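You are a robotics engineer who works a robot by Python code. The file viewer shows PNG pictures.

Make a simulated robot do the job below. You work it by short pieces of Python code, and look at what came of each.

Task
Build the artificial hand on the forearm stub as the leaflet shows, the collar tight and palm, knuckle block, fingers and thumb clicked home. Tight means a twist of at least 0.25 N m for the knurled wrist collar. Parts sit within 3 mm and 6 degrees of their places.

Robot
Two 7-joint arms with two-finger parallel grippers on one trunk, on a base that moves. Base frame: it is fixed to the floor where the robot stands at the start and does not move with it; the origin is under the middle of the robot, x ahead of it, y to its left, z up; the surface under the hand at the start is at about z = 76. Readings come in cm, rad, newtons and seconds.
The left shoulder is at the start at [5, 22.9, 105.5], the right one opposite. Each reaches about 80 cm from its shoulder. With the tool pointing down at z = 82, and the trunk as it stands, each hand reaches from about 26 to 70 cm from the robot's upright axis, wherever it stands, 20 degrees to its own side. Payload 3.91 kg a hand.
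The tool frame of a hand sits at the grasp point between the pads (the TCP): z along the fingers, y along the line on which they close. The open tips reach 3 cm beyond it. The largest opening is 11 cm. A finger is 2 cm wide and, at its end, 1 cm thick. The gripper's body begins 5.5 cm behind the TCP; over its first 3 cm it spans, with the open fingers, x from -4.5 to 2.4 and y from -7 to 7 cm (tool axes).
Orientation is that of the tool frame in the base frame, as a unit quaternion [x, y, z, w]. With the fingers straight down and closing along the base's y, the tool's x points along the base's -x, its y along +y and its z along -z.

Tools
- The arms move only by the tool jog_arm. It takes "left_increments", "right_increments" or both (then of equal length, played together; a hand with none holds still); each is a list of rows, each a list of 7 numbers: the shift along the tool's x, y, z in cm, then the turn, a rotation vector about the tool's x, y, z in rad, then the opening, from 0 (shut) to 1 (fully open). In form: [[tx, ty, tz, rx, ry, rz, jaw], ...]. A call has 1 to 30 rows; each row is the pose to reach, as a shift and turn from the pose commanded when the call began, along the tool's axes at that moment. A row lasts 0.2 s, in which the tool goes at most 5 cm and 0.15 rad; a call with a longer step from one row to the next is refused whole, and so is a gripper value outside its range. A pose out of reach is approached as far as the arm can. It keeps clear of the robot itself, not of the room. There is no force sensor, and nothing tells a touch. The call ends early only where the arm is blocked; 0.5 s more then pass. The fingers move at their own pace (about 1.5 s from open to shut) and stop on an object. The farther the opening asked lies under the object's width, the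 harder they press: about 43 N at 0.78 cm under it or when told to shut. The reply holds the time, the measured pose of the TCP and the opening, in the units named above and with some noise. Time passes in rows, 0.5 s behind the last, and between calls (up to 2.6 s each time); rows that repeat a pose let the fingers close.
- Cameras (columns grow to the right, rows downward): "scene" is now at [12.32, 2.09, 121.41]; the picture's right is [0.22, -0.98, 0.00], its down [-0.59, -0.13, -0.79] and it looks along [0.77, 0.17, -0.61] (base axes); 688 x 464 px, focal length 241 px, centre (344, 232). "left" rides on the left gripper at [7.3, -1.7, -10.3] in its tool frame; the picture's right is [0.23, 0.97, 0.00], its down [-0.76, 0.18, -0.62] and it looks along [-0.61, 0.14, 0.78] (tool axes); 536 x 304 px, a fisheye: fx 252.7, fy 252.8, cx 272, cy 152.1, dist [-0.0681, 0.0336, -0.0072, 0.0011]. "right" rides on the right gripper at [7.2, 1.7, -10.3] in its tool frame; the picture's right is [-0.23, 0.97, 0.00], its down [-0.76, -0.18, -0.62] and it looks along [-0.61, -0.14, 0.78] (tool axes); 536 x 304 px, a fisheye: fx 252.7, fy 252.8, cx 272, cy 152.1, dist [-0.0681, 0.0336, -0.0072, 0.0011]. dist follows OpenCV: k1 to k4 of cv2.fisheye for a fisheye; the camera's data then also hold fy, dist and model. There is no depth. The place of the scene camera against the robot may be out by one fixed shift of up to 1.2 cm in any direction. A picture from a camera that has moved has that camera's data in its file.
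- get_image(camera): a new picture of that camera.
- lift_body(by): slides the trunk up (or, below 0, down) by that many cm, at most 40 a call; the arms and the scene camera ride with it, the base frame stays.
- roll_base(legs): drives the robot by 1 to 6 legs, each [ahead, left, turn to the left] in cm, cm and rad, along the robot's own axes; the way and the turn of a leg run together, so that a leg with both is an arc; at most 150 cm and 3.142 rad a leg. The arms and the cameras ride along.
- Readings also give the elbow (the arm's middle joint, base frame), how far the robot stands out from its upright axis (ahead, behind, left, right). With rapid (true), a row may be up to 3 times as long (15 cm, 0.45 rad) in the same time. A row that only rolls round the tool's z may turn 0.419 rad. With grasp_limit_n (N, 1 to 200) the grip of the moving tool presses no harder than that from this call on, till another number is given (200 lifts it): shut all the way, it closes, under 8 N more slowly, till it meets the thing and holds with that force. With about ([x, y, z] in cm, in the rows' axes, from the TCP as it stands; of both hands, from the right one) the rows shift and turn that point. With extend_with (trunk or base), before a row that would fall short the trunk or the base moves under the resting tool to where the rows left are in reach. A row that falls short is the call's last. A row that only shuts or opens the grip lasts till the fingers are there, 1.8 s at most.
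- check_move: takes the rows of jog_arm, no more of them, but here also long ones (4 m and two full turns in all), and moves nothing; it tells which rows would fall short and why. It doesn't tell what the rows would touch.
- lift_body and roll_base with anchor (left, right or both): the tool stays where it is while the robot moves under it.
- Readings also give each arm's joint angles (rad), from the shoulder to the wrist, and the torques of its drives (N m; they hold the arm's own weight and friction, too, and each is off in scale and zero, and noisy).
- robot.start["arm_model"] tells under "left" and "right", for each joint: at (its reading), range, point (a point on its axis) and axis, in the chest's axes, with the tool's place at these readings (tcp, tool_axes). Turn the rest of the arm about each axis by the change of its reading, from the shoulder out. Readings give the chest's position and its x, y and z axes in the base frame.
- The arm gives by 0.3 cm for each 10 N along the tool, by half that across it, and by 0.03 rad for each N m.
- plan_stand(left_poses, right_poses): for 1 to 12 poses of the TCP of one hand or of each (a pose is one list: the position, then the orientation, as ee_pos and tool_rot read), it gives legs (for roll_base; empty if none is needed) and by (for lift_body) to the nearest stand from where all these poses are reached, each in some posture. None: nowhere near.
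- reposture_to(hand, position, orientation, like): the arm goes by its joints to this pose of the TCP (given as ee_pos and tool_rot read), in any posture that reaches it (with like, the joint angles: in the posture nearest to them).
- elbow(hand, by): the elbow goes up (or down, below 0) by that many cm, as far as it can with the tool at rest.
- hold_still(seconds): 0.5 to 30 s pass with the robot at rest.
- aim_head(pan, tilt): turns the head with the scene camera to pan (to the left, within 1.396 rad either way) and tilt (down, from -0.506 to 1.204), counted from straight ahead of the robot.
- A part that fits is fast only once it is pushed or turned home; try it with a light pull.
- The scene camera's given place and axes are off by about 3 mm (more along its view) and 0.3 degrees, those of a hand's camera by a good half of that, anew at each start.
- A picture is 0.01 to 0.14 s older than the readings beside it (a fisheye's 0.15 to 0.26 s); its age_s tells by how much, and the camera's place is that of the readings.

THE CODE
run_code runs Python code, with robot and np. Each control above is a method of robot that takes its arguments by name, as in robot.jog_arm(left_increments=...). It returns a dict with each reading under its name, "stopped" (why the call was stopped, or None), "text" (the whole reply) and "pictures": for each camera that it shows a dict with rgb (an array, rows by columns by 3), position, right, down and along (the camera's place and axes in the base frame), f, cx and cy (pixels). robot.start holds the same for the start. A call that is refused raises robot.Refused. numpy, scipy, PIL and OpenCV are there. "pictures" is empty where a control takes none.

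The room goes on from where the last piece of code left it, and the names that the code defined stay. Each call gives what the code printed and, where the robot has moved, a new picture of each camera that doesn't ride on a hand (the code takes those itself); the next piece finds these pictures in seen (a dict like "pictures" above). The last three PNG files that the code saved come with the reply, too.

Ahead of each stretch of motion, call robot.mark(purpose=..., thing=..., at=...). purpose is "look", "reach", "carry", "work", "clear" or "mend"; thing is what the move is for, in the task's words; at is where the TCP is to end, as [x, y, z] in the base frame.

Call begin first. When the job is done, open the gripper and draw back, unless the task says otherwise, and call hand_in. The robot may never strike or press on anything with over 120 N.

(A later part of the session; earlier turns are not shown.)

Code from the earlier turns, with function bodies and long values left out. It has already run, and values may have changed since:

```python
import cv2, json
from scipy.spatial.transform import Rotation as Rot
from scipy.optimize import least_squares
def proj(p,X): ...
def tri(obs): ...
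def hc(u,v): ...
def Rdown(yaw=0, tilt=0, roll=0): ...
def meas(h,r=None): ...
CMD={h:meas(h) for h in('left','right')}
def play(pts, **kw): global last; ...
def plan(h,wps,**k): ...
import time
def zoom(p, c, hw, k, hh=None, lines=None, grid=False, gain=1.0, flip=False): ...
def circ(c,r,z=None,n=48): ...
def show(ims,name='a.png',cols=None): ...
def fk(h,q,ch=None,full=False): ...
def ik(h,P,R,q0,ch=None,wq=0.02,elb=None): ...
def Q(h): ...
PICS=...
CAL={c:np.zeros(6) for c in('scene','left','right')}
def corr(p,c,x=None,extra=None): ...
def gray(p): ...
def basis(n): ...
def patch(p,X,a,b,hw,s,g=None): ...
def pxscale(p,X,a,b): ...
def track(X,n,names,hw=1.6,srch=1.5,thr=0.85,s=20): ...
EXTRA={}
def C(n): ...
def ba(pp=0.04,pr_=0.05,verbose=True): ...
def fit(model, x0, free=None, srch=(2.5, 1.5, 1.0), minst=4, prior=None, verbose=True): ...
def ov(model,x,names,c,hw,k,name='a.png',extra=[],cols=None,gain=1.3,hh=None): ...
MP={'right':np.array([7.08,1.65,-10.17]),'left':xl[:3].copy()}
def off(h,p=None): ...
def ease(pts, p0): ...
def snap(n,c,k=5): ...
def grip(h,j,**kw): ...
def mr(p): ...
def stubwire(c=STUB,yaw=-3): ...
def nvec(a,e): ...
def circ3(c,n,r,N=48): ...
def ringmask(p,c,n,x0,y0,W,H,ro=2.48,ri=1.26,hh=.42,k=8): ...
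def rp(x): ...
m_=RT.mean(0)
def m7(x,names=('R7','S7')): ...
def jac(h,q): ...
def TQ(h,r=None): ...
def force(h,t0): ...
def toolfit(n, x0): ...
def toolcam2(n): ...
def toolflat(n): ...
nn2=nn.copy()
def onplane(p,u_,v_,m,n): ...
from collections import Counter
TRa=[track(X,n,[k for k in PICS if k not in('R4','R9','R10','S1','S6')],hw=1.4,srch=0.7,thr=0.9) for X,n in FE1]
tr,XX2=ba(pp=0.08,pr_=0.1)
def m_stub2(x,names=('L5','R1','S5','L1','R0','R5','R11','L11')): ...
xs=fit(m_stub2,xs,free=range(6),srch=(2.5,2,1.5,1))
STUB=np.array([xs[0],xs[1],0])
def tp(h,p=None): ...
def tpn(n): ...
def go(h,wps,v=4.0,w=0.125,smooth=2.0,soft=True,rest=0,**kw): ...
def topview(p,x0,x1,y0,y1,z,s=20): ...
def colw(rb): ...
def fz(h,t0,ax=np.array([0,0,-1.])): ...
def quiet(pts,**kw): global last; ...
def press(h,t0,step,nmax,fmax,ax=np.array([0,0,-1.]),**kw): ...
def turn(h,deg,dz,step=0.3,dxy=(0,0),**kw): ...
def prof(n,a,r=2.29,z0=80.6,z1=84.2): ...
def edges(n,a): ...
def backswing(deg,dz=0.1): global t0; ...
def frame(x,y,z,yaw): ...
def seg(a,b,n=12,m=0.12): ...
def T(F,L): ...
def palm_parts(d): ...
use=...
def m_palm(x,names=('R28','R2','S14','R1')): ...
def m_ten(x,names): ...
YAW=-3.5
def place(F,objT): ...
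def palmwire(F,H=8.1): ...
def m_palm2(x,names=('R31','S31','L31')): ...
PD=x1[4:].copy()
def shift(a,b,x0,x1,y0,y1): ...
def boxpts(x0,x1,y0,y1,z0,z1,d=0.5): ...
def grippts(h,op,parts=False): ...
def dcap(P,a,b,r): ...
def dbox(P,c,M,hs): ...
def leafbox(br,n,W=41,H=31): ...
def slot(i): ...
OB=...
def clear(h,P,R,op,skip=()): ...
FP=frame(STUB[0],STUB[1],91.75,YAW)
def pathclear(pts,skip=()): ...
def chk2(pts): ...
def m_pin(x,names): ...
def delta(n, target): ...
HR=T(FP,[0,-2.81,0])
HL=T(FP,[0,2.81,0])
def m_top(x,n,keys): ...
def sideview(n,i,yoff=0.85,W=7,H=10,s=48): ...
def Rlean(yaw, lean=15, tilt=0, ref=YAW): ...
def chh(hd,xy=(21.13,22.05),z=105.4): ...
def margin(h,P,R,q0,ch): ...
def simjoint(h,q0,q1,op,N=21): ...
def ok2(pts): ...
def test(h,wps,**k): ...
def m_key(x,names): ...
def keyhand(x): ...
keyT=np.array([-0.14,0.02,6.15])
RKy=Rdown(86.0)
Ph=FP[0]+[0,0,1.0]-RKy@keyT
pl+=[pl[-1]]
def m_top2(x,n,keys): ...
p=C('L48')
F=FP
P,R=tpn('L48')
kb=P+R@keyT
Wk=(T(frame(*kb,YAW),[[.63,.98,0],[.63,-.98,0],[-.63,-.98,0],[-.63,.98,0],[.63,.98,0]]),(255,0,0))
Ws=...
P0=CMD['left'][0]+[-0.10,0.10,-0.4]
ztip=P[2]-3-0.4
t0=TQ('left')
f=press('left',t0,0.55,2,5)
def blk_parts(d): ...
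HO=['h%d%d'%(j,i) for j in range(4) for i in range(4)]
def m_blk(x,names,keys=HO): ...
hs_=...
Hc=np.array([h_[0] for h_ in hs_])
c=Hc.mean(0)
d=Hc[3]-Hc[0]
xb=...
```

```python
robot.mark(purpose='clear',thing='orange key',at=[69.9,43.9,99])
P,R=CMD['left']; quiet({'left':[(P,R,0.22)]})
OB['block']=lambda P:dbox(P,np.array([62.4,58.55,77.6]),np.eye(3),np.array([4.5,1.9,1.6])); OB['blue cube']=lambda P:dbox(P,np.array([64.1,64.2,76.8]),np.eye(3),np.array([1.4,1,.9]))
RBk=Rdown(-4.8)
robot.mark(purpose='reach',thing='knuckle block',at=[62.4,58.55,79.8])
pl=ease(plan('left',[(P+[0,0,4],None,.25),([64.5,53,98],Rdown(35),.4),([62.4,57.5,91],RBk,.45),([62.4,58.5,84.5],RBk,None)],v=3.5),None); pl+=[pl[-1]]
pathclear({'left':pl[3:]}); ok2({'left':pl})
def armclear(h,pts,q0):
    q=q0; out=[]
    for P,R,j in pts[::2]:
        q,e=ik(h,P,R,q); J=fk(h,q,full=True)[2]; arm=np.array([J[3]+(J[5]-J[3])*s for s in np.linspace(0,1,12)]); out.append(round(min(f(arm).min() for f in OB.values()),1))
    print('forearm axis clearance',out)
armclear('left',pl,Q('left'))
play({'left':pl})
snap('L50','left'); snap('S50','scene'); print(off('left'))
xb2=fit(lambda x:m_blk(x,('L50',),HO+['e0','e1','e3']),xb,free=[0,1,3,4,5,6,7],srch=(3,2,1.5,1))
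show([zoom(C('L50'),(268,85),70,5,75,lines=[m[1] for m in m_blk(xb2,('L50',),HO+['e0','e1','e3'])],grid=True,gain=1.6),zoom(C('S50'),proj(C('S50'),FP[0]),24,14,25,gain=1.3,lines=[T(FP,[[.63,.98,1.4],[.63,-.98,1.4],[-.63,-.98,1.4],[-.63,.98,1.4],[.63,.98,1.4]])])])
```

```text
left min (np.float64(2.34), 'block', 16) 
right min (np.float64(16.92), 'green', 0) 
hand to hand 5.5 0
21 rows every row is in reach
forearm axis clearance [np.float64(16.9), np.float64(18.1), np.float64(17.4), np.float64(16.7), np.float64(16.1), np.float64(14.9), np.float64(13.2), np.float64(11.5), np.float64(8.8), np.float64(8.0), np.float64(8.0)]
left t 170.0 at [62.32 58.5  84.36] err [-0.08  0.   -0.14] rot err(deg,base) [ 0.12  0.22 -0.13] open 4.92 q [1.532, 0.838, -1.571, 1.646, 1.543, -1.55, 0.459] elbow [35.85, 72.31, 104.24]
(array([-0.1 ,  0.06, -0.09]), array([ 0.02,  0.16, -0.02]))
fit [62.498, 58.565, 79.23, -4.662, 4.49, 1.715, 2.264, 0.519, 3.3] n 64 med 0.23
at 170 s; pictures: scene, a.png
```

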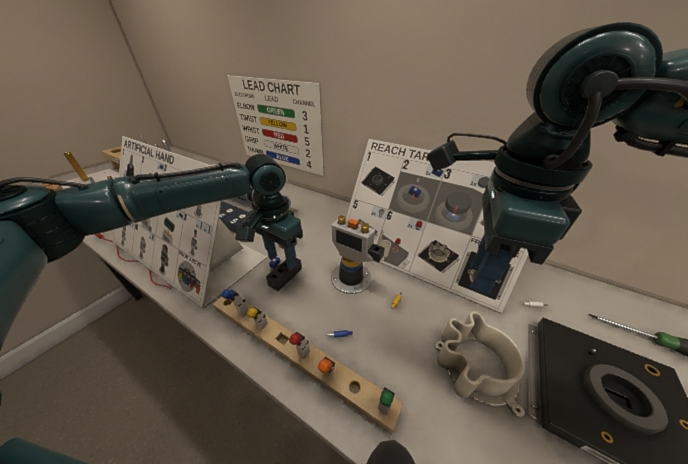

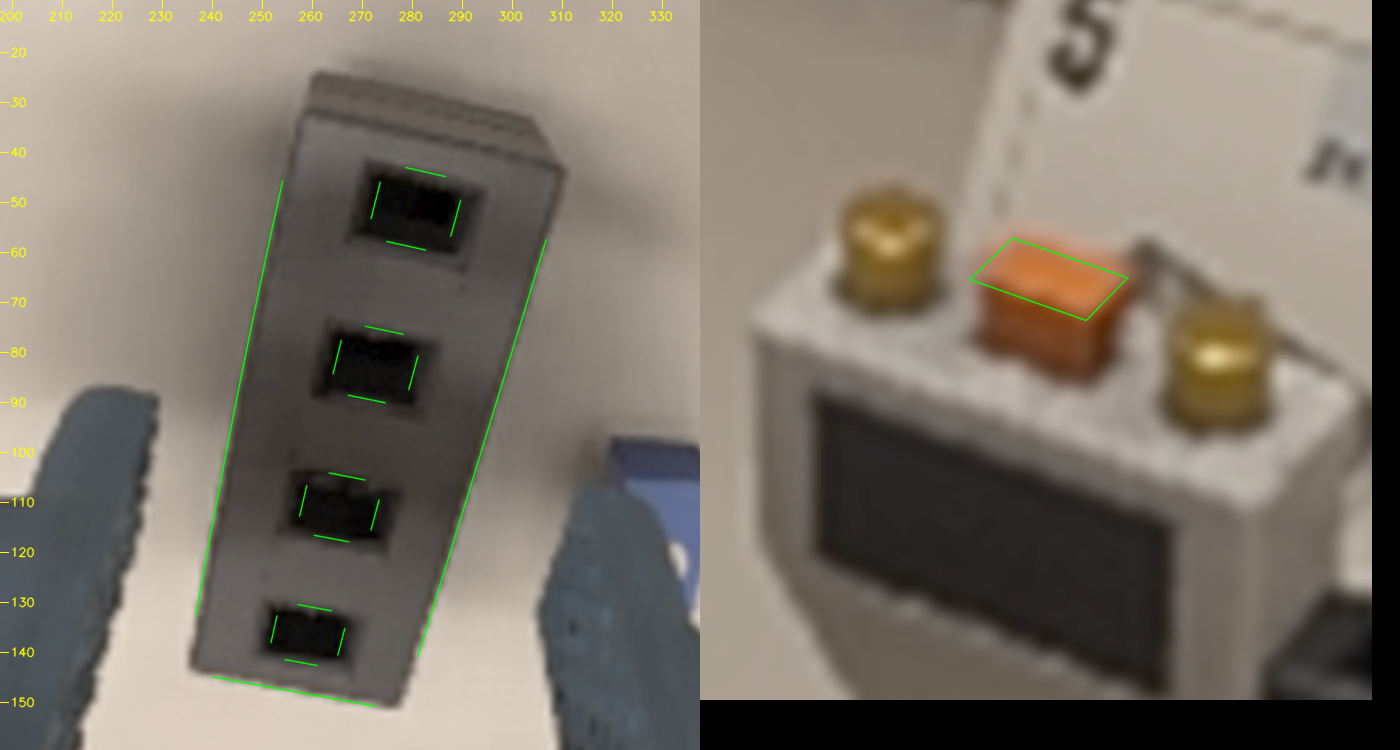

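```python
Pk=delta('L50',[62.45,58.56,79.9]); RBk=Rdown(-4.7)
go('left',[(Pk,RBk,.42)],v=2,smooth=1.2,soft=False)
grip('left',0.0,grasp_limit_n=30)
snap('L51','left'); print(tpn('L51')[0])
robot.mark(purpose='carry',thing='knuckle block',at=[69.9,43.9,95.6])
go('left',[(Pk+[0,-.3,3],None,None)],v=1.5,smooth=1.2)
snap('L52','left')
def blk_parts(d):
    hl,hw,pit,hs,hd=d; out={}
    K=[[hl,hw,0],[hl,-hw,0],[-hl,-hw,0],[-hl,hw,0]]
    for i in range(4): out['e%d'%i]=seg(K[i],K[(i+1)%4],10)
    for j in range(4):
        c=np.array([(j-1.5)*pit,0,0]); K=[c+[hs,hd,0],c+[hs,-hd,0],c+[-hs,-hd,0],c+[-hs,hd,0]]
        for i in range(4): out['h%d%d'%(j,i)]=seg(K[i],K[(i+1)%4],4,.25)
    return out
x0=xb2.copy(); x0[8]=.66
xb3=fit(lambda x:m_blk(x,('L50','L51','R5','R1'),HO),x0,free=[0,1,2,3,6,7,8],srch=(3,2,1.5,1))
xb4=fit(lambda x:m_blk(x,('L51',),HO+['e0']),xb3,free=[0,1,2,3,4,7,8],srch=(3,2,1.5,1))
show([zoom(C('L51'),(268,110),70,5,85,lines=[m[1] for m in m_blk(xb4,('L51',),HO+['e0','e1','e2','e3'])],grid=True,gain=1.6),zoom(C('L52'),(268,110),70,5,85,grid=True,gain=1.6)])
```

```text
left t 171.2 at [62.53 58.64 79.79] err [-0.02  0.14 -0.2 ] rot err(deg,base) [ 0.13  0.34 -0.11] open 4.68 q [1.449, 0.826, -1.593, 1.618, 1.484, -1.47, 0.45] elbow [35.99, 72.14, 102.27]
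left t 172.6 at [62.52 58.65 79.79] err [-0.03  0.15 -0.2 ] rot err(deg,base) [ 0.13  0.34 -0.11] open 3.39 q [1.449, 0.826, -1.593, 1.618, 1.484, -1.47, 0.45] elbow [35.99, 72.14, 102.27]
[62.22 58.72 79.9 ]
left t 173.8 at [62.64 58.17 82.76] err [ 0.09 -0.03 -0.23] rot err(deg,base) [ 0.13  0.34 -0.11] open 3.39 q [1.492, 0.824, -1.562, 1.634, 1.515, -1.532, 0.463] elbow [36.15, 71.82, 103.1]
fit [62.452, 58.574, 79.222, -4.701, 4.49, 1.715, 2.229, 0.535, 0.649] n 178 med 0.24
fit [62.306, 58.585, 79.311, -4.473, 4.34, 1.715, 2.229, 0.458, 0.639] n 50 med 0.18
at 174 s; pictures: scene, a.png
```

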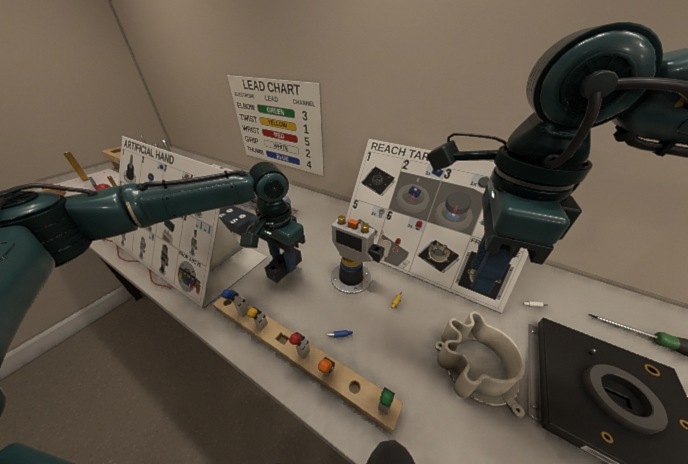

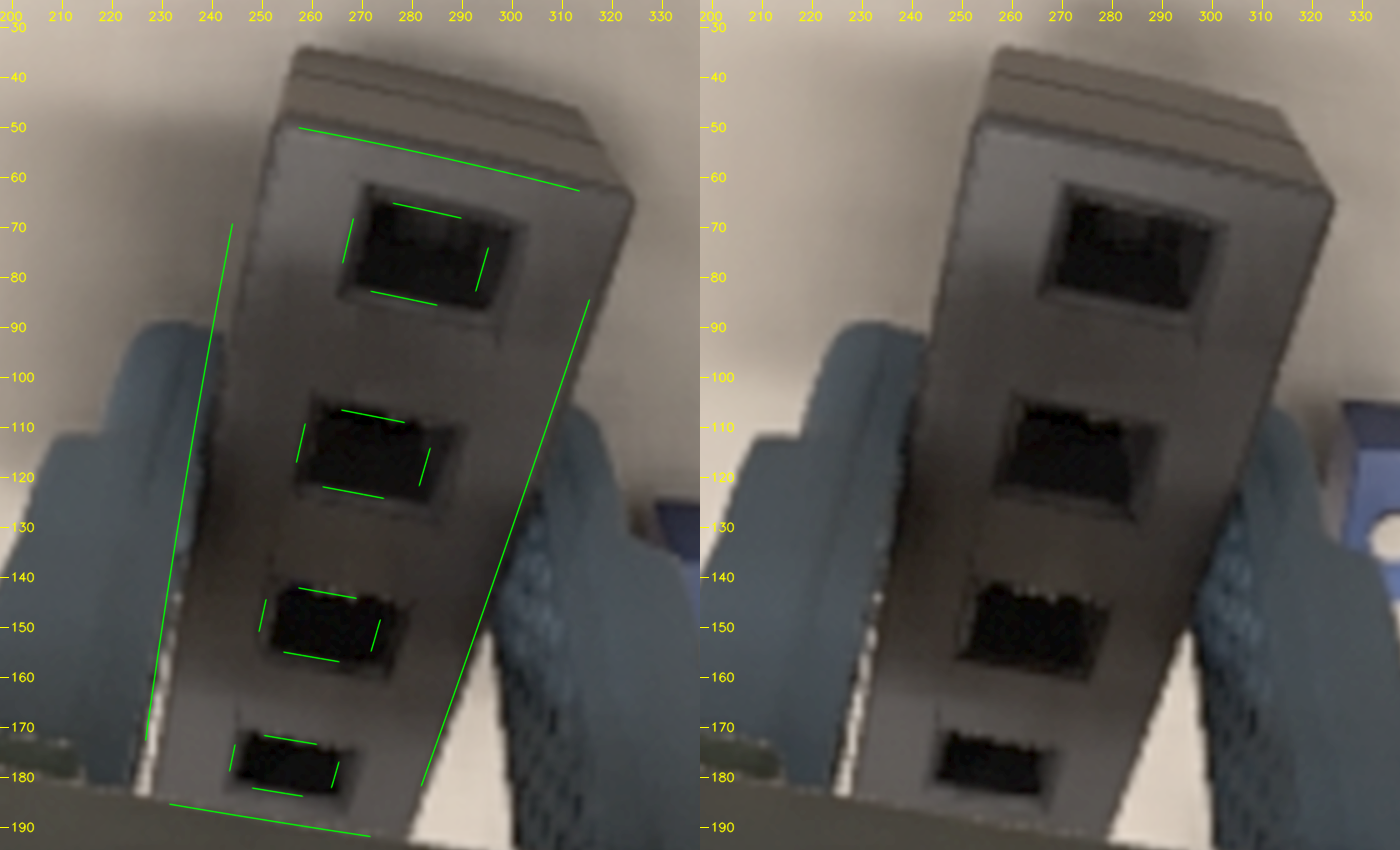

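```python
p=toolflat('L52')
obs=[(252.5,48.5),(324.3,63.5),(257,34),(313.5,46),(269.8,60.8),(303,68.5),(265,84),(297.5,91),(260.5,103.5),(291,110),(256.5,122.5),(285.5,128.7),(252.5,139),(280,145),(249,156),(275.5,161),(245.3,170.5),(269.5,174.5),(242.7,182.5),(266,186.5)]
def mod(x,pit):
    hl,hw,hs,hd=x[6:10]; L=[[-hl,-hw,-.08],[-hl,hw,-.08],[-hl,-hw,-3.12],[-hl,hw,-3.12]]
    for j in range(4):
        c=(j-1.5)*pit; L+=[[c-hs,-hd,0],[c-hs,hd,0],[c+hs,-hd,0],[c+hs,hd,0]]
    return x[:3]+np.array(L)@Rot.from_rotvec(np.radians(x[3:6])).as_matrix().T
for pit in(2.2,2.23):
    s=least_squares(lambda x:np.r_[(proj(p,mod(x,pit))-obs).ravel(),x[3:5]*1.0],[0,0,-.7,0,0,0,4.4,1.7,.65,.8]); print(pit,s.x,np.abs(s.fun).max())
```

```text
2.2 [-0.09 -0.02 -0.26 -0.2   0.5   0.35  4.3   1.61  0.56  0.75] 1.3034801296652176
2.23 [-0.   -0.   -0.39 -0.24  0.57  0.36  4.36  1.63  0.57  0.76] 1.2990781942855847
at 174 s; pictures: none, as the robot has not moved
```

```python
ALL=dict(PICS); CALold={k:v.copy() for k,v in CAL.items()}
sel=['S0','S2','S7','S28','S45','S50','L0','L1','LB','LC','L5','L11','L31','L36','L42','L43','L44','L45','L48','L49','L50','L51','R0','R1','R5','R6','R7','R8','R11','R12','R17','R19','R31','R33','R36','R39','R40','R41']
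PICS={k:ALL[k] for k in sel}
for k in list(EXTRA): 
    if k not in sel: EXTRA.pop(k)
t0_=time.time()
FEl=[(X,nn2) for X in XX2 if X[0]>75 and X[2]>77.5 and 10<X[1]<55 and abs((X-m_)@nn2)<.5]
TRb=[track(X,n,[k for k in sel if k not in('LB','LC')],hw=1.3,srch=0.7,thr=0.9) for X,n in FEl]
print(Counter(o[0] for t in TRb if len(t)>1 for o in t),time.time()-t0_)
FEb=[(T(frame(62.42,58.56,79.22,-4.7),[(j-1.5)*2.22,0,0]),np.array([0,0,1.])) for j in range(4)]+[(np.array([64.11,64.17,77.5]),np.array([0,0,1.]))]
TRc=[track(X,n,[k for k in sel if k not in('L51',)],hw=1.0,srch=0.5,thr=0.85) for X,n in FEb]; print([[o[0] for o in t] for t in TRc])
TR_=[[o for o in t if o[0] in sel] for t in TRa]+TRb+TRc
tr,XX3=ba(pp=0.07,pr_=0.06); print(time.time()-t0_); print(XX3[-5:])
PICS=ALL
```

```text
Counter({'S2': 44, 'S28': 44, 'S0': 41, 'L1': 38, 'R41': 34, 'R39': 34, 'S7': 34, 'S50': 33, 'S45': 32, 'L42': 31, 'R6': 30, 'R40': 29, 'L43': 29, 'R17': 24, 'L44': 22, 'R1': 21, 'R19': 20, 'L5': 17, 'L31': 16, 'R7': 15, 'R31': 14, 'L11': 13, 'R33': 11, 'R11': 11, 'R12': 11, 'R5': 10, 'L49': 9, 'L48': 9, 'R36': 7, 'R8': 5, 'L50': 2}) 9.953659772872925
[['L36', 'L50', 'L11', 'L5', 'L44', 'L43', 'R17', 'R19', 'L45', 'L49', 'R1', 'L1', 'L48', 'R5', 'L0', 'LB', 'S28', 'S2', 'S50', 'S7', 'LC', 'R0', 'S0'], ['L50', 'L36', 'L31', 'L44', 'L11', 'L5', 'L43', 'L42', 'R17', 'R19', 'L45', 'R1', 'R5', 'L0', 'S7', 'S50', 'R0', 'S0'], ['L44', 'L50', 'L36', 'L43', 'L31', 'R17', 'R19', 'L42', 'L11', 'L5', 'L45', 'R5', 'R1', 'L0', 'R0', 'S0'], ['L50', 'L44', 'L43', 'R17', 'R19', 'L36', 'L42', 'L31', 'L5', 'L11', 'R5', 'L45', 'R1', 'L0', 'R0', 'S0'], ['L36', 'L31', 'L44', 'L11', 'L5', 'L43', 'L42', 'R17', 'R1', 'L0', 'S0']]
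scene [ 0.65 -0.62 -0.28] [-0.14  0.27 -0.25] +- [0.07 0.09 0.07] [0.07 0.06 0.05]
left [ 0.26 -0.07  0.04] [-0.21 -0.14  0.02] +- [0.03 0.05 0.05] [0.04 0.05 0.04]
right [0.02 0.03 0.27] [-0.1   0.03  0.3 ] +- [0.03 0.05 0.05] [0.04 0.04 0.04]
S0 76 med px 0.07 [0.04 0.02 0.01] [-0.02  0.01  0.01]
S2 69 med px 0.07 [-0.01 -0.01  0.  ] [-0.    0.01 -0.  ]
S7 58 med px 0.05 [-0.01  0.    0.  ] [ 0.01  0.   -0.01]
S28 45 med px 0.06 [-0.   -0.01 -0.  ] [ 0.01 -0.   -0.01]
S45 32 med px 0.05 [-0.   -0.01  0.  ] [ 0. -0.  0.]
S50 35 med px 0.06 [-0.01 -0.   -0.02] [ 0.   -0.01 -0.01]
L0 38 med px 0.08 [ 0.04 -0.02  0.04] [ 0.02 -0.02 -0.06]
L1 64 med px 0.04 [-0.03  0.08 -0.02] [-0.08 -0.02 -0.05]
LB 25 med px 0.05 [ 0.02  0.01 -0.01] [ 0.01 -0.01  0.06]
LC 18 med px 0.05 [-0.01  0.13 -0.01] [-0.03 -0.02 -0.  ]
L5 25 med px 0.05 [-0.09 -0.03 -0.01] [-0.02 -0.03 -0.04]
L11 21 med px 0.04 [-0.09 -0.04  0.  ] [-0.01 -0.04 -0.02]
L31 20 med px 0.1 [0.01 0.01 0.03] [-0.03  0.05  0.  ]
L36 5 med px 0.06 [-0.08  0.03 -0.05] [ 0.   -0.03 -0.01]
L42 35 med px 0.05 [ 0.09 -0.11  0.1 ] [0.09 0.04 0.07]
L43 34 med px 0.05 [ 0.04 -0.09 -0.01] [ 0.03  0.02 -0.04]
L44 27 med px 0.05 [ 0.03  0.14 -0.15] [-0.03 -0.04  0.04]
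L45 4 med px 0.09 [ 0.07 -0.01  0.06] [0.   0.04 0.  ]
L48 10 med px 0.05 [0.02 0.03 0.08] [-0.02  0.01  0.01]
L49 10 med px 0.05 [ 0.08  0.02 -0.04] [0.   0.02 0.01]
L50 6 med px 0.19 [-0.02 -0.14  0.  ] [0.04 0.02 0.04]
L51 0 med px - [ 0. -0. -0.] [0. 0. 0.]
R0 7 med px 0.05 [-0.03 -0.08  0.04] [ 0.03 -0.03 -0.06]
R1 32 med px 0.06 [ 0.   -0.06  0.01] [ 0.01 -0.01  0.03]
R5 16 med px 0.05 [-0.09  0.03 -0.01] [-0.04 -0.07  0.06]
R6 32 med px 0.06 [ 0.01  0.02 -0.05] [ 0.01  0.04 -0.05]
R7 18 med px 0.05 [-0.05  0.04  0.02] [ 0.   -0.04 -0.01]
R8 6 med px 0.02 [-0.   -0.08  0.03] [ 0.02 -0.01 -0.01]
R11 13 med px 0.06 [-0.08  0.09 -0.11] [-0.02 -0.02 -0.02]
R12 11 med px 0.07 [0.05 0.14 0.05] [-0.05  0.   -0.04]
R17 29 med px 0.04 [ 0.   -0.02  0.02] [ 0.02 -0.02  0.03]
R19 24 med px 0.07 [-0.02  0.08  0.07] [-0.03 -0.    0.05]
R31 14 med px 0.04 [ 0.   -0.03 -0.01] [ 0.02  0.01 -0.  ]
R33 11 med px 0.06 [ 0.06 -0.07  0.03] [0.03 0.04 0.05]
R36 7 med px 0.03 [-0.02  0.02  0.03] [-0.   -0.02  0.01]
R39 34 med px 0.03 [0.06 0.01 0.07] [-0.04  0.03  0.01]
R40 29 med px 0.05 [ 0.05  0.09 -0.3 ] [-0.01  0.06  0.02]
R41 34 med px 0.07 [ 0.06 -0.18  0.15] [ 0.04  0.03 -0.02]
39.83122944831848
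[[59.24 58.87 79.27]
 [61.23 58.57 79.3 ]
 [63.76 58.51 79.27]
 [65.6  58.16 79.28]
 [64.09 64.11 77.69]]
at 174 s; pictures: none, as the robot has not moved
```

```python
LM=[]
for t,X in zip(tr,XX3):
    if X[0]>75 and X[2]>77.5 and 10<X[1]<55 and len(t)>=6:
        a,b,_=basis(nn2); sc_=[pxscale(C(o[0]),X,a,b)[1] for o in t]; o=t[int(np.argmax(sc_))]; p=C(o[0])
        Xr=onplane(p,o[1],o[2],X,nn2); LM.append((X,nn2,patch(p,Xr,a,b,1.3,20),max(sc_)))
print(len(LM))
def refine(n,verbose=True):
    EXTRA.pop(n,None); p=C(n); g=gray(p); obs=[]; H,W=g.shape
    for X,nv,T0,s0 in LM:
        uv=proj(p,X); d=p['position']-X
        if not(d@p['along']<0 and 8<uv[0]<W-8 and 8<uv[1]<H-8 and d@nv/np.linalg.norm(d)>.3): continue
        a,b,_=basis(nv); scl=pxscale(p,X,a,b).mean(); Tm=cv2.GaussianBlur(T0,(0,0),max(.3,12*np.sqrt(max(1/scl**2-1/s0**2,1e-4))))
        I=patch(p,X,a,b,1.9,20,g); m=cv2.matchTemplate(I,Tm,cv2.TM_CCOEFF_NORMED); _,mx,_,(i,j)=cv2.minMaxLoc(m)
        if mx>.9 and 0<i<m.shape[1]-1 and 0<j<m.shape[0]-1:
            di=.5*(m[j,i-1]-m[j,i+1])/(m[j,i-1]-2*mx+m[j,i+1]); dj=.5*(m[j-1,i]-m[j+1,i])/(m[j-1,i]-2*mx+m[j+1,i])
            obs.append((X,proj(p,X+a*((i+di)/20-.6)+b*((j+dj)/20-.6))))
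    if len(obs)<3: print(n,'too few',len(obs)); return
    X=np.array([o[0] for o in obs]); U=np.array([o[1] for o in obs]); sg=np.r_[.09,.09,.09,np.radians([.06]*3)]
    s=least_squares(lambda x:np.r_[((proj(corr(*PICS[n],extra=x),X)-U)/.15).ravel(),x/sg],np.zeros(6),loss='soft_l1',f_scale=2,x_scale=sg); EXTRA[n]=s.x
    if verbose: print(n,len(obs),'feat',s.x[:3],np.degrees(s.x[3:]),'med',np.round(np.median(np.abs(s.fun[:-6]))*.15,2))
def m_tops(x,spec): return sum([m_top(x,n,ks) for n,ks in spec],[])
spec=[('R39',['h1','s3','s4','n2']),('L42',['h1','s1','s2','s3']),('L43',['s1','s2','s3','s4','n1'])]
xt3=fit(lambda x:m_tops(x,spec),[STUB[0],STUB[1],91.75,YAW,2.8,.86,1.08,.7],srch=(3,2,1.5,1))
for sp in spec: print(sp[0],end=' '); fit(lambda x:m_tops(x,[sp]),xt3,free=[0,1],srch=(2,1))
xs=fit(lambda x:m_stub2(x,('L5','R1','S2','R5','R11','L11')),xs,free=range(6),srch=(2,1.5,1))
MP['left']=np.array([7.2,-1.46,-10.1]); MP['right']=np.array([7.06,1.65,-10.18])
p=toolflat('L52'); s=least_squares(lambda x:np.r_[(proj(p,mod(x,2.21))-obs).ravel(),x[3:5]*2.0],[0,0,-.7,0,0,0,4.4,1.7,.65,.8]); print(s.x)
```

```text
43
fit [69.92, 43.925, 91.536, -3.62, 2.868, 0.874, 1.094, 0.705] n 106 med 0.34
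R39 fit [69.913, 43.902, 91.536, -3.62, 2.868, 0.874, 1.094, 0.705] n 35 med 0.41
L42 fit [69.893, 43.959, 91.536, -3.62, 2.868, 0.874, 1.094, 0.705] n 42 med 0.1
L43 fit [69.983, 43.92, 91.536, -3.62, 2.868, 0.874, 1.094, 0.705] n 38 med 0.22
fit [69.917, 43.976, 3.045, 76.528, 2.703, 80.767, 4.8, 76.4] n 325 med 0.18
[ 0.08  0.02 -0.61 -0.1   0.25  0.24  4.33  1.62  0.57  0.75]
at 174 s; pictures: none, as the robot has not moved
```

```python
STUB=np.array([69.92,43.94,0]); FP=frame(STUB[0],STUB[1],91.58,YAW); HR=T(FP,[0,-2.8,0]); HL=T(FP,[0,2.8,0])
blkT=np.array([-0.08,0.02,0.61]); RBp=Rdown(86.3); OB.pop('block',None)
Ph=FP[0]+[0,0,1.4+.7+3.1]-RBp@blkT
pl=ease(plan('left',[([62.5,57,92],Rdown(5),None),([65,51.5,100],Rdown(55),None),(Ph+[-.3,.5,1.8],RBp,None),(Ph,None,None)],v=3.2),None); pl+=[pl[-1]]
pathclear({'left':pl}); ok2({'left':pl})
bp=boxpts(-4.5,4.5,-1.8,1.8,.6,3.8); print('block clearance',min(min(f(P+bp@R.T).min() for f in OB.values()) for P,R,j in pl[:-4]))
play({'left':pl})
snap('L53','left'); snap('S53','scene'); refine('L53'); refine('S53')
P,R=tpn('L53'); bt=P+R@blkT; print('block top',bt-FP[0],np.degrees(Rot.from_matrix(R@Rdown(86.5).T).as_rotvec()))
def rectw(F,a,b,z=0,c=(0,0)): return T(F,[[c[0]+a,c[1]+b,z],[c[0]+a,c[1]-b,z],[c[0]-a,c[1]-b,z],[c[0]-a,c[1]+b,z],[c[0]+a,c[1]+b,z]])
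Fb=frame(*bt,YAW); Wb=[(rectw(Fb,1.66,4.38),(255,0,0)),(rectw(Fb,1.66,4.38,-3.1),(255,0,0)),rectw(FP,1.68,4.38),circ(HR,.75,92.98),circ(HL,.75,92.98)]
show([zoom(C('L53'),(275,85),60,5,85,lines=Wb,grid=True,gain=1.5),zoom(C('S53'),proj(C('S53'),FP[0]+[0,0,1]),30,14,30,gain=1.4,lines=Wb)])
```

```text
left min (np.float64(2.28), 'pA', 18) 
right min (np.float64(16.92), 'green', 0) 
hand to hand 5.8 14
20 rows every row is in reach
block clearance 1.7288598809980928
left t 177.9 at [69.91 44.01 97.41] err [-0.02  0.15  0.02] rot err(deg,base) [ 0.08  0.08 -0.27] open 3.39 q [1.768, 0.34, -1.518, 1.281, 1.719, -1.737, 2.197] elbow [46.16, 61.11, 110.86]
L53 9 feat [0.04 0.01 0.03] [-0.    0.02 -0.  ] med 0.05
S53 31 feat [-0.01 -0.01 -0.01] [-0.01  0.01 -0.01] med 0.06
block top [0.01 0.02 5.2 ] [-0.07  0.1  -0.47]
at 178 s; pictures: scene, a.png
```

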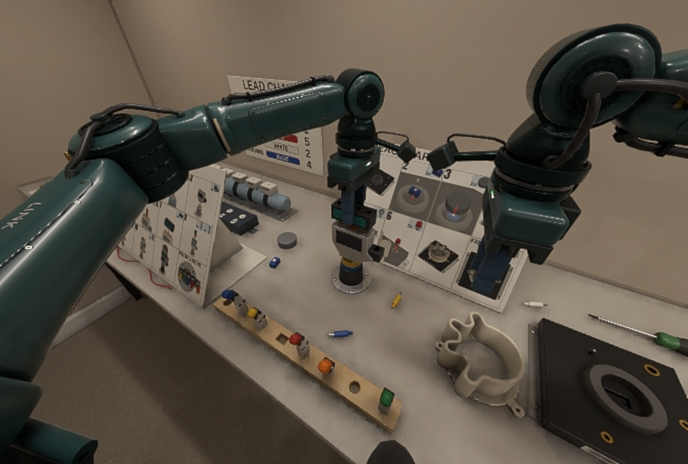

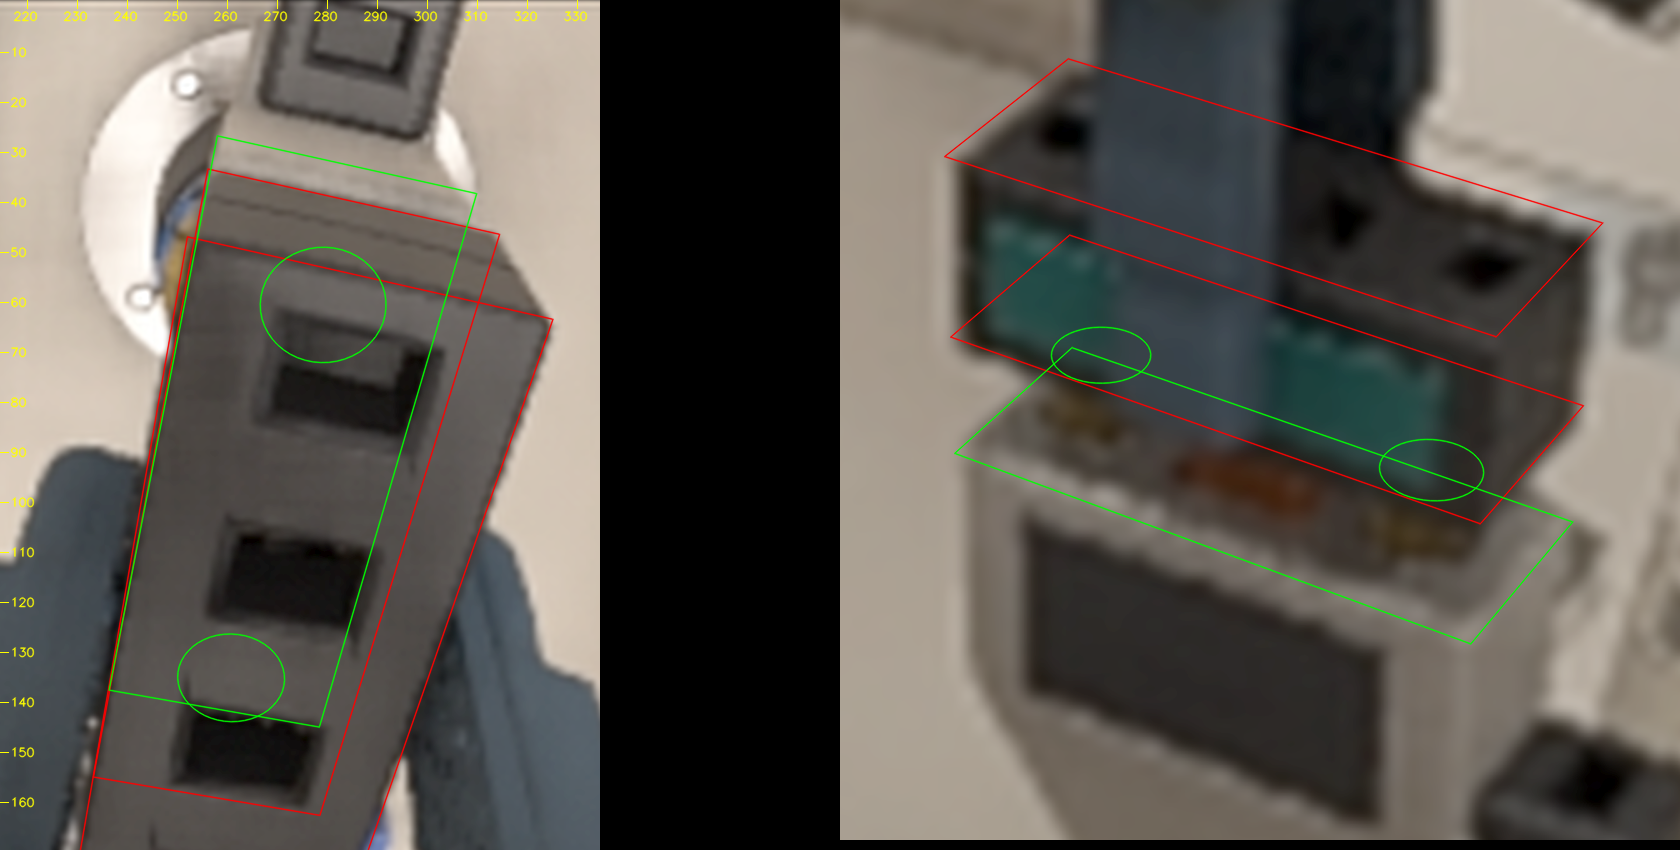

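```python
P0=CMD['left'][0]+[0,0,-0.25]
go('left',[(P0,None,None)],v=.4,smooth=0,soft=False,grasp_limit_n=200); t0=TQ('left')
f=press('left',t0,0.45,3,5)
snap('L54','left'); snap('S54','scene'); refine('L54'); P,R=tpn('L54'); print('block top',P+R@blkT-FP[0])
show([zoom(C('L54'),(275,85),60,5,85,grid=True,gain=1.5),zoom(C('S54'),proj(C('S54'),FP[0]+[0,0,1]),30,14,30,gain=1.4)])
```

```text
left t 178.7 at [70.06 43.83 96.96] err [ 0.13 -0.03 -0.18] rot err(deg,base) [ 0.08  0.08 -0.27] open 3.38 q [1.765, 0.34, -1.52, 1.283, 1.716, -1.735, 2.197] elbow [45.99, 61.14, 110.94]
cmd [69.93 43.86 96.69] meas [70.   43.76 96.55] cam [69.88 43.7  96.65] lag -0.14 F -0.5 [ 1.27 -1.45  0.53  0.25  0.26 -0.03] open 3.38
cmd [69.93 43.86 96.24] meas [69.96 43.73 96.13] cam [70.01 43.81 96.27] lag -0.11 F 0.5 [-0.48 -0.23 -0.5   0.01 -0.14  0.02] open 3.38
cmd [69.93 43.86 95.79] meas [70.11 44.02 95.76] cam [69.99 43.91 95.94] lag -0.03 F 2.9 [ 0.65 -3.57 -2.95  0.27 -0.05  0.03] open 3.38
L54 9 feat [ 0.05 -0.11 -0.03] [0.02 0.01 0.01] med 0.05
block top [ 0.02 -0.07  3.7 ]
at 181 s; pictures: scene, a.png
```

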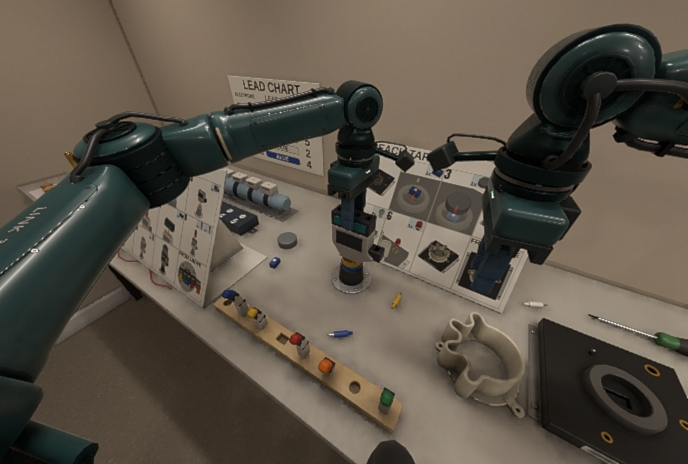

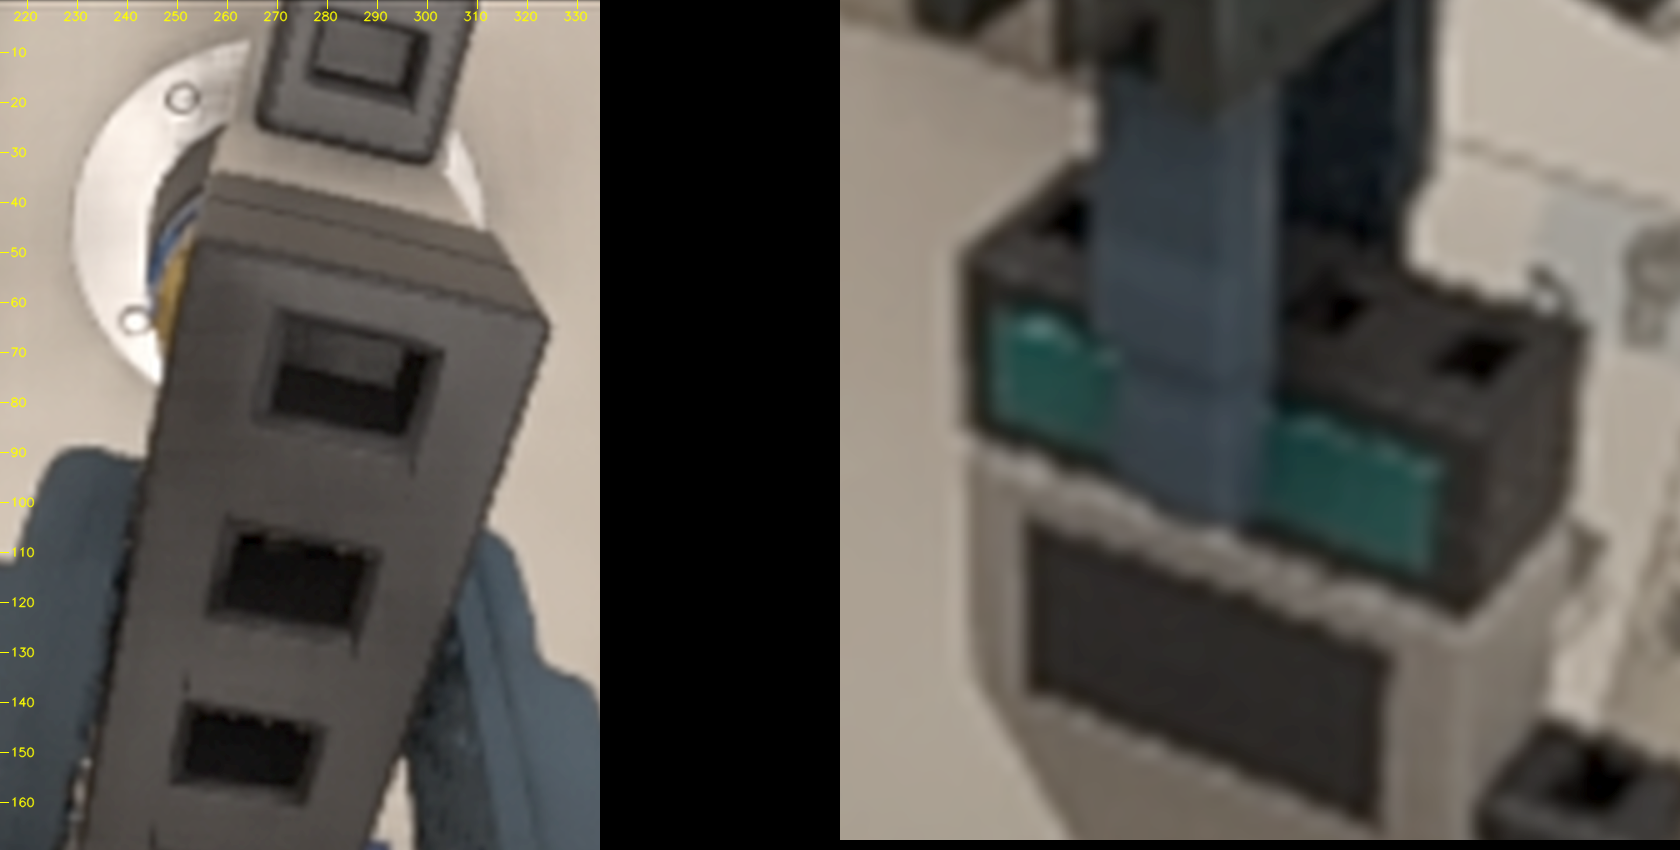

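```python
robot.mark(purpose='work',thing='knuckle block',at=[69.9,43.9,95.4])
f=press('left',t0,0.4,6,26)
zs=meas('left')[0][2]; snap('S55','scene'); snap('L55','left'); refine('L55'); P,R=tpn('L55'); print('block top',P+R@blkT-FP[0])
P=CMD['left'][0].copy(); P[2]=zs+0.55
go('left',[(P,None,None)],v=.6,smooth=0,soft=False); print(fz('left',t0),tp('left')[0])
snap('S56','scene'); snap('L56','left'); refine('L56'); P,R=tpn('L56'); print('block top',P+R@blkT-FP[0])
show([zoom(C(n),proj(C(n),FP[0]+[0,0,1]),26,14,26,gain=1.4) for n in('S55','S56')])
```

```text
cmd [69.93 43.86 95.39] meas [70.11 44.02 95.76] cam [69.98 43.91 95.94] lag 0.37 F 10.5 [  0.26  -4.36 -10.52   0.26   0.12   0.02] open 3.38
cmd [69.93 43.86 94.99] meas [70.1  44.02 95.76] cam [69.97 43.91 95.94] lag 0.77 F 19.7 [ -0.07  -5.68 -19.73   0.32   0.12   0.07] open 3.38
cmd [69.93 43.86 94.59] meas [70.1  44.02 95.76] cam [69.99 43.99 96.06] lag 1.17 F 24.9 [  0.23  -6.23 -24.92   0.32   0.17   0.05] open 3.38
cmd [69.93 43.86 94.19] meas [70.1  44.02 95.75] cam [69.99 43.99 96.06] lag 1.56 F 32.7 [ -1.77  -6.06 -32.66   0.07  -0.37   0.09] open 3.39
L55 9 feat [ 0.1  -0.18  0.03] [0.01 0.   0.01] med 0.03
block top [-0.03 -0.01  3.73]
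left t 184.6 at [70.11 44.02 95.75] err [ 0.18  0.16 -0.55] rot err(deg,base) [-0.16  0.01 -0.19] open 3.38 q [1.751, 0.353, -1.538, 1.306, 1.712, -1.703, 2.204] elbow [45.81, 61.54, 110.49]
(np.float64(-7.986442975726368), array([-2.2 , -2.75,  7.99,  0.18, -0.07,  0.06])) [70.01 43.99 96.05]
L56 9 feat [ 0.08 -0.17  0.05] [ 0.05  0.01 -0.01] med 0.04
block top [0.01 0.   3.7 ]
at 185 s; pictures: scene, a.png
```

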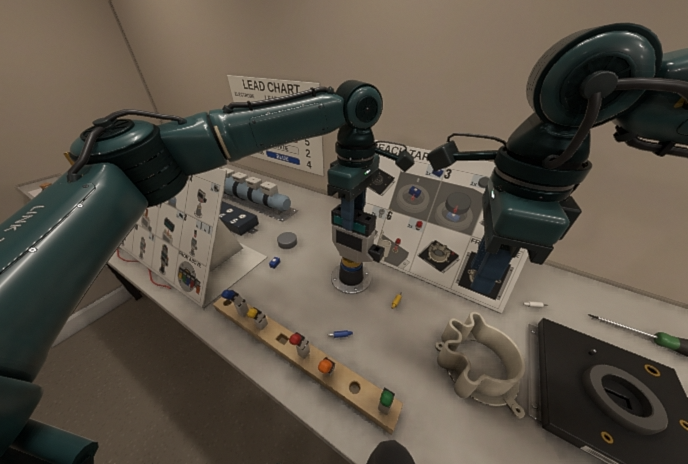

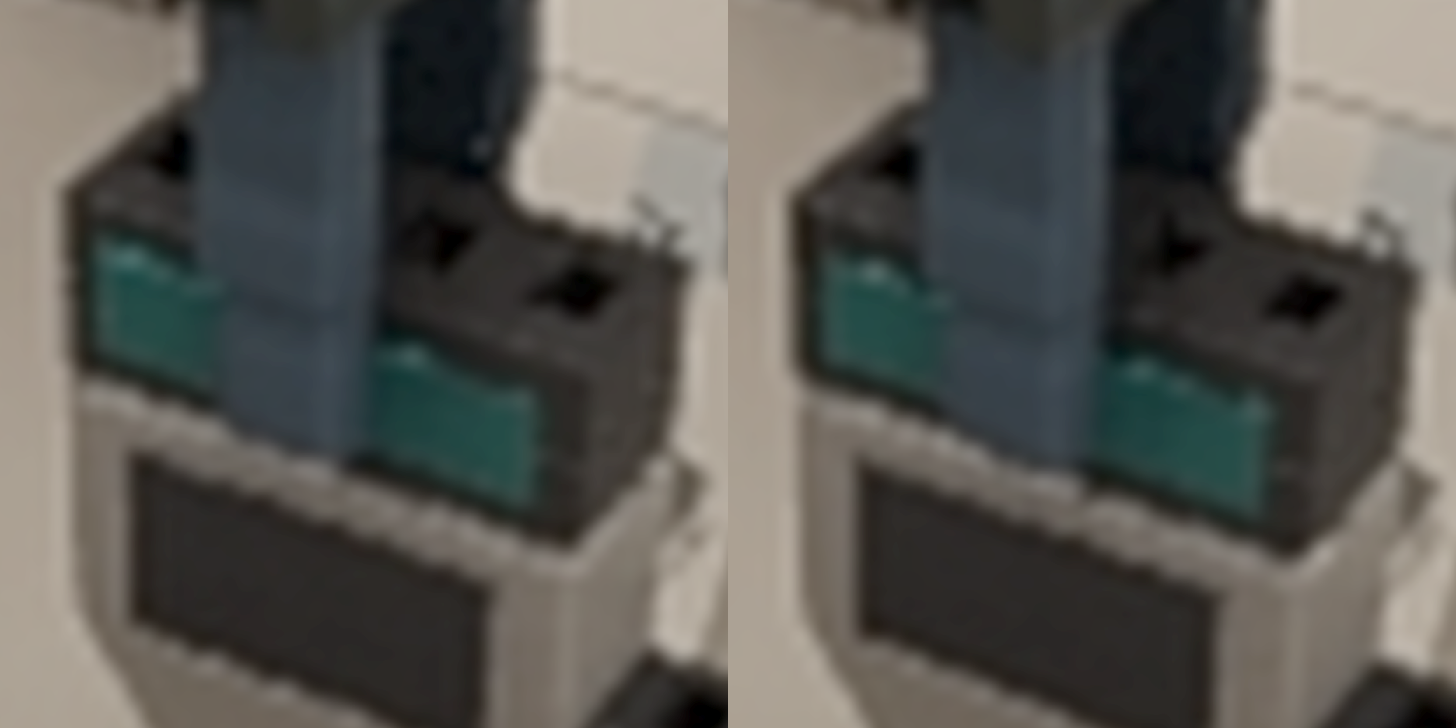

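```python
snap('S56','scene',12); refine('S56'); refine('S53'); 
# block on the table: height from top holes and bottom silhouette in several views
def m_b2(x,spec):
    F=frame(*x[:4]); hl,hw,H=x[4:7]; out=[]
    E=dict(tb=seg([-hl,hw,0],[hl,hw,0]),tf=seg([-hl,-hw,0],[hl,-hw,0]),tr=seg([hl,-hw,0],[hl,hw,0],6,.2),tl=seg([-hl,-hw,0],[-hl,hw,0],6,.2),bf=seg([-hl,-hw,-H],[hl,-hw,-H]),bl=seg([-hl,-hw,-H],[-hl,hw,-H],6,.2),bb=seg([-hl,hw,-H],[hl,hw,-H]))
    for n,ks in spec:
        for k in ks.split(): out.append((C(n),T(F,E[k])))
    return out
spec=[('S1','tb tr bf bl'),('R1','tb tr tl bf'),('R5','bf tb'),('L36','bl tb tr'),('L50','bl tb tr tf')]
xq=fit(lambda x:m_b2(x,spec),[62.42,58.55,79.25,-4.7,4.4,1.66,3.1],srch=(2.5,2,1.5,1))
# block in place, scene camera: frame turned so that local +y = teal side (-x), local +x = +y
def m_b3(x):
    F=frame(x[0],x[1],x[2],YAW); hl,hw,H=xq[4:7]; p=C('S56')
    return [(p,T(F,seg([hw,-hl,0],[hw,-2.2,0],8))),(p,T(F,seg([-hw,hl,0],[hw,hl,0],6,.25))),(p,T(F,seg([-hw,hl,-.3],[-hw,hl,-H+.3],8))),(p,T(F,seg([hw,-hl,-.3],[hw,-hl,-H+.3],8)))]
def m_b4(x):
    F=frame(x[0],x[1],x[2],YAW); hl,hw,H=xq[4:7]; p=C('S56')
    return [(p,T(F,seg([-hw,1.5,-H],[-hw,hl,-H],8))),(p,T(F,seg([-hw,-hl,-H],[-hw,-1.5,-H],8))),(p,T(F,seg([-hw,-hl,-H],[hw,-hl,-H],8,.2)))]
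x3=fit(m_b3,[STUB[0],STUB[1],95.0],free=[2],srch=(2.5,1.5,1)); x4=fit(m_b4,[STUB[0],STUB[1],95.0],free=[2],srch=(1.5,1))
use['S56']=use['S45']='pt pb pl pr'; use['S45']+=' h1 h2' if False else ''
for n in('S56',): x5=fit(lambda x:m_palm(x,(n,)),np.r_[FP[0],YAW,PD],free=[2],srch=(2,1))
use['S42']='h1 s1 s2 s3 s4 left'; refine('S42'); x6=fit(lambda x:m_palm(x,('S42',)),np.r_[FP[0],YAW,PD],free=[2],srch=(1.5,1))
show([zoom(C('S56'),proj(C('S56'),FP[0]+[0,0,0]),26,16,26,gain=1.4,lines=[m[1] for m in m_b3(x3)+m_b4(x4)+m_palm(x5,('S56',))]),zoom(C('S42'),proj(C('S42'),FP[0]),26,16,26,gain=1.4,lines=[m[1] for m in m_palm(x6,('S42',))]+[(m[1],(255,0,0)) for m in m_b4(x4)])])
```

```text
S56 33 feat [-0.02 -0.01 -0.01] [-0.    0.01 -0.01] med 0.06
S53 31 feat [-0.01 -0.01 -0.01] [-0.01  0.01 -0.01] med 0.06
fit [62.453, 58.46, 79.239, -4.925, 4.395, 1.685, 3.132] n 150 med 0.11
fit [69.92, 43.94, 95.068] n 30 med 0.4
fit [69.92, 43.94, 95.12] n 24 med 0.11
fit [69.92, 43.94, 91.743, -3.5, 4.315, 1.658, 2.816, 0.828, 1.051, 0.682, 3.203, -0.648, -4.316, 1.765] n 40 med 0.25
S42 31 feat [ 0.   -0.01  0.01] [-0.01  0.   -0.  ] med 0.07
fit [69.92, 43.94, 91.734, -3.5, 4.315, 1.658, 2.816, 0.828, 1.051, 0.682, 3.203, -0.648, -4.316, 1.765] n 55 med 0.18
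at 185 s; pictures: a.png
```

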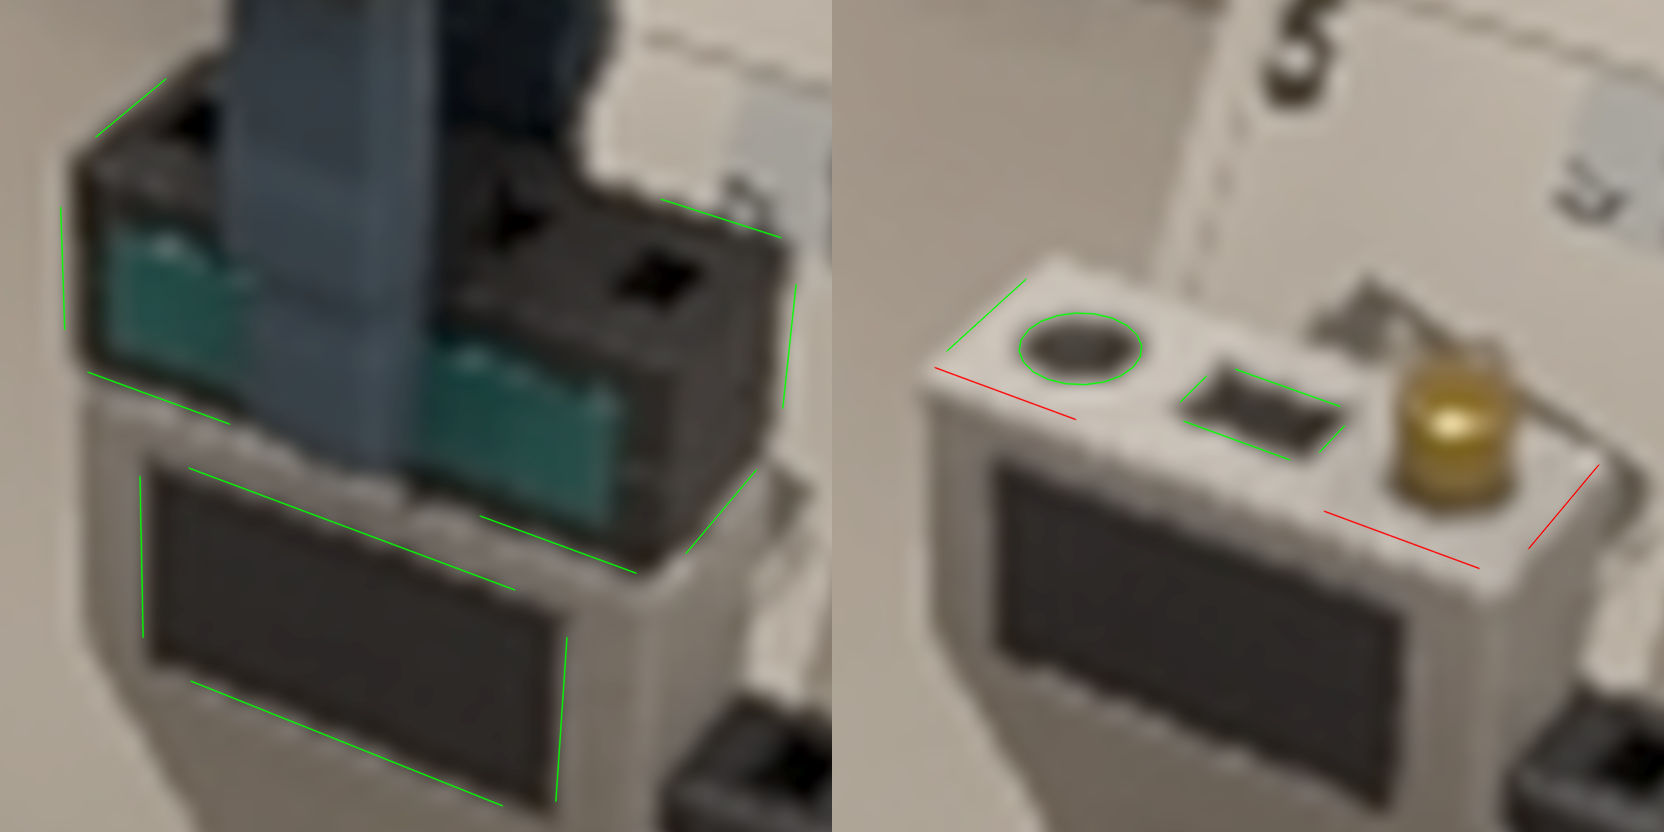

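```python
P,R=tpn('L51'); print('PnP top on table',P+R@blkT)
P=CMD['left'][0].copy(); P[:2]=[70.0,43.98]; P[2]=94.3
go('left',[(P,None,None)],v=.7,smooth=0,soft=False); print(fz('left',t0))
f=press('left',t0,0.4,4,48)
snap('S57','scene',10); snap('L57','left'); refine('L57'); refine('S57'); P,R=tpn('L57'); print('block top',P+R@blkT-FP[0])
```

```text
PnP top on table [62.34 58.66 79.45]
left t 185.4 at [70.1  44.03 95.75] err [0.1  0.05 1.45] rot err(deg,base) [-0.08 -0.08 -0.19] open 3.38 q [1.742, 0.351, -1.532, 1.299, 1.703, -1.703, 2.199] elbow [46.02, 61.79, 110.21]
(np.float64(30.33346323954781), array([  1.55,  -3.79, -30.33,   0.35,   0.15,  -0.01]))
cmd [70.   43.98 93.9 ] meas [70.1  44.02 95.75] cam [69.9  43.84 95.91] lag 1.85 F 37.4 [  0.31  -3.81 -37.43   0.09  -0.23   0.01] open 3.39
cmd [70.   43.98 93.5 ] meas [70.09 44.02 95.75] cam [69.92 43.88 95.97] lag 2.25 F 44.5 [ -0.23  -4.48 -44.48   0.07  -0.41   0.05] open 3.39
cmd [70.   43.98 93.1 ] meas [70.09 44.02 95.74] cam [70.01 43.82 96.08] lag 2.64 F 51.4 [  0.42  -4.99 -51.44   0.02  -0.35   0.03] open 3.39
L57 9 feat [ 0.09 -0.07  0.17] [ 0.04  0.02 -0.01] med 0.04
S57 33 feat [-0.01 -0.01 -0.01] [-0.    0.   -0.01] med 0.06
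block top [-0.02 -0.02  3.7 ]
at 187 s; pictures: scene
```

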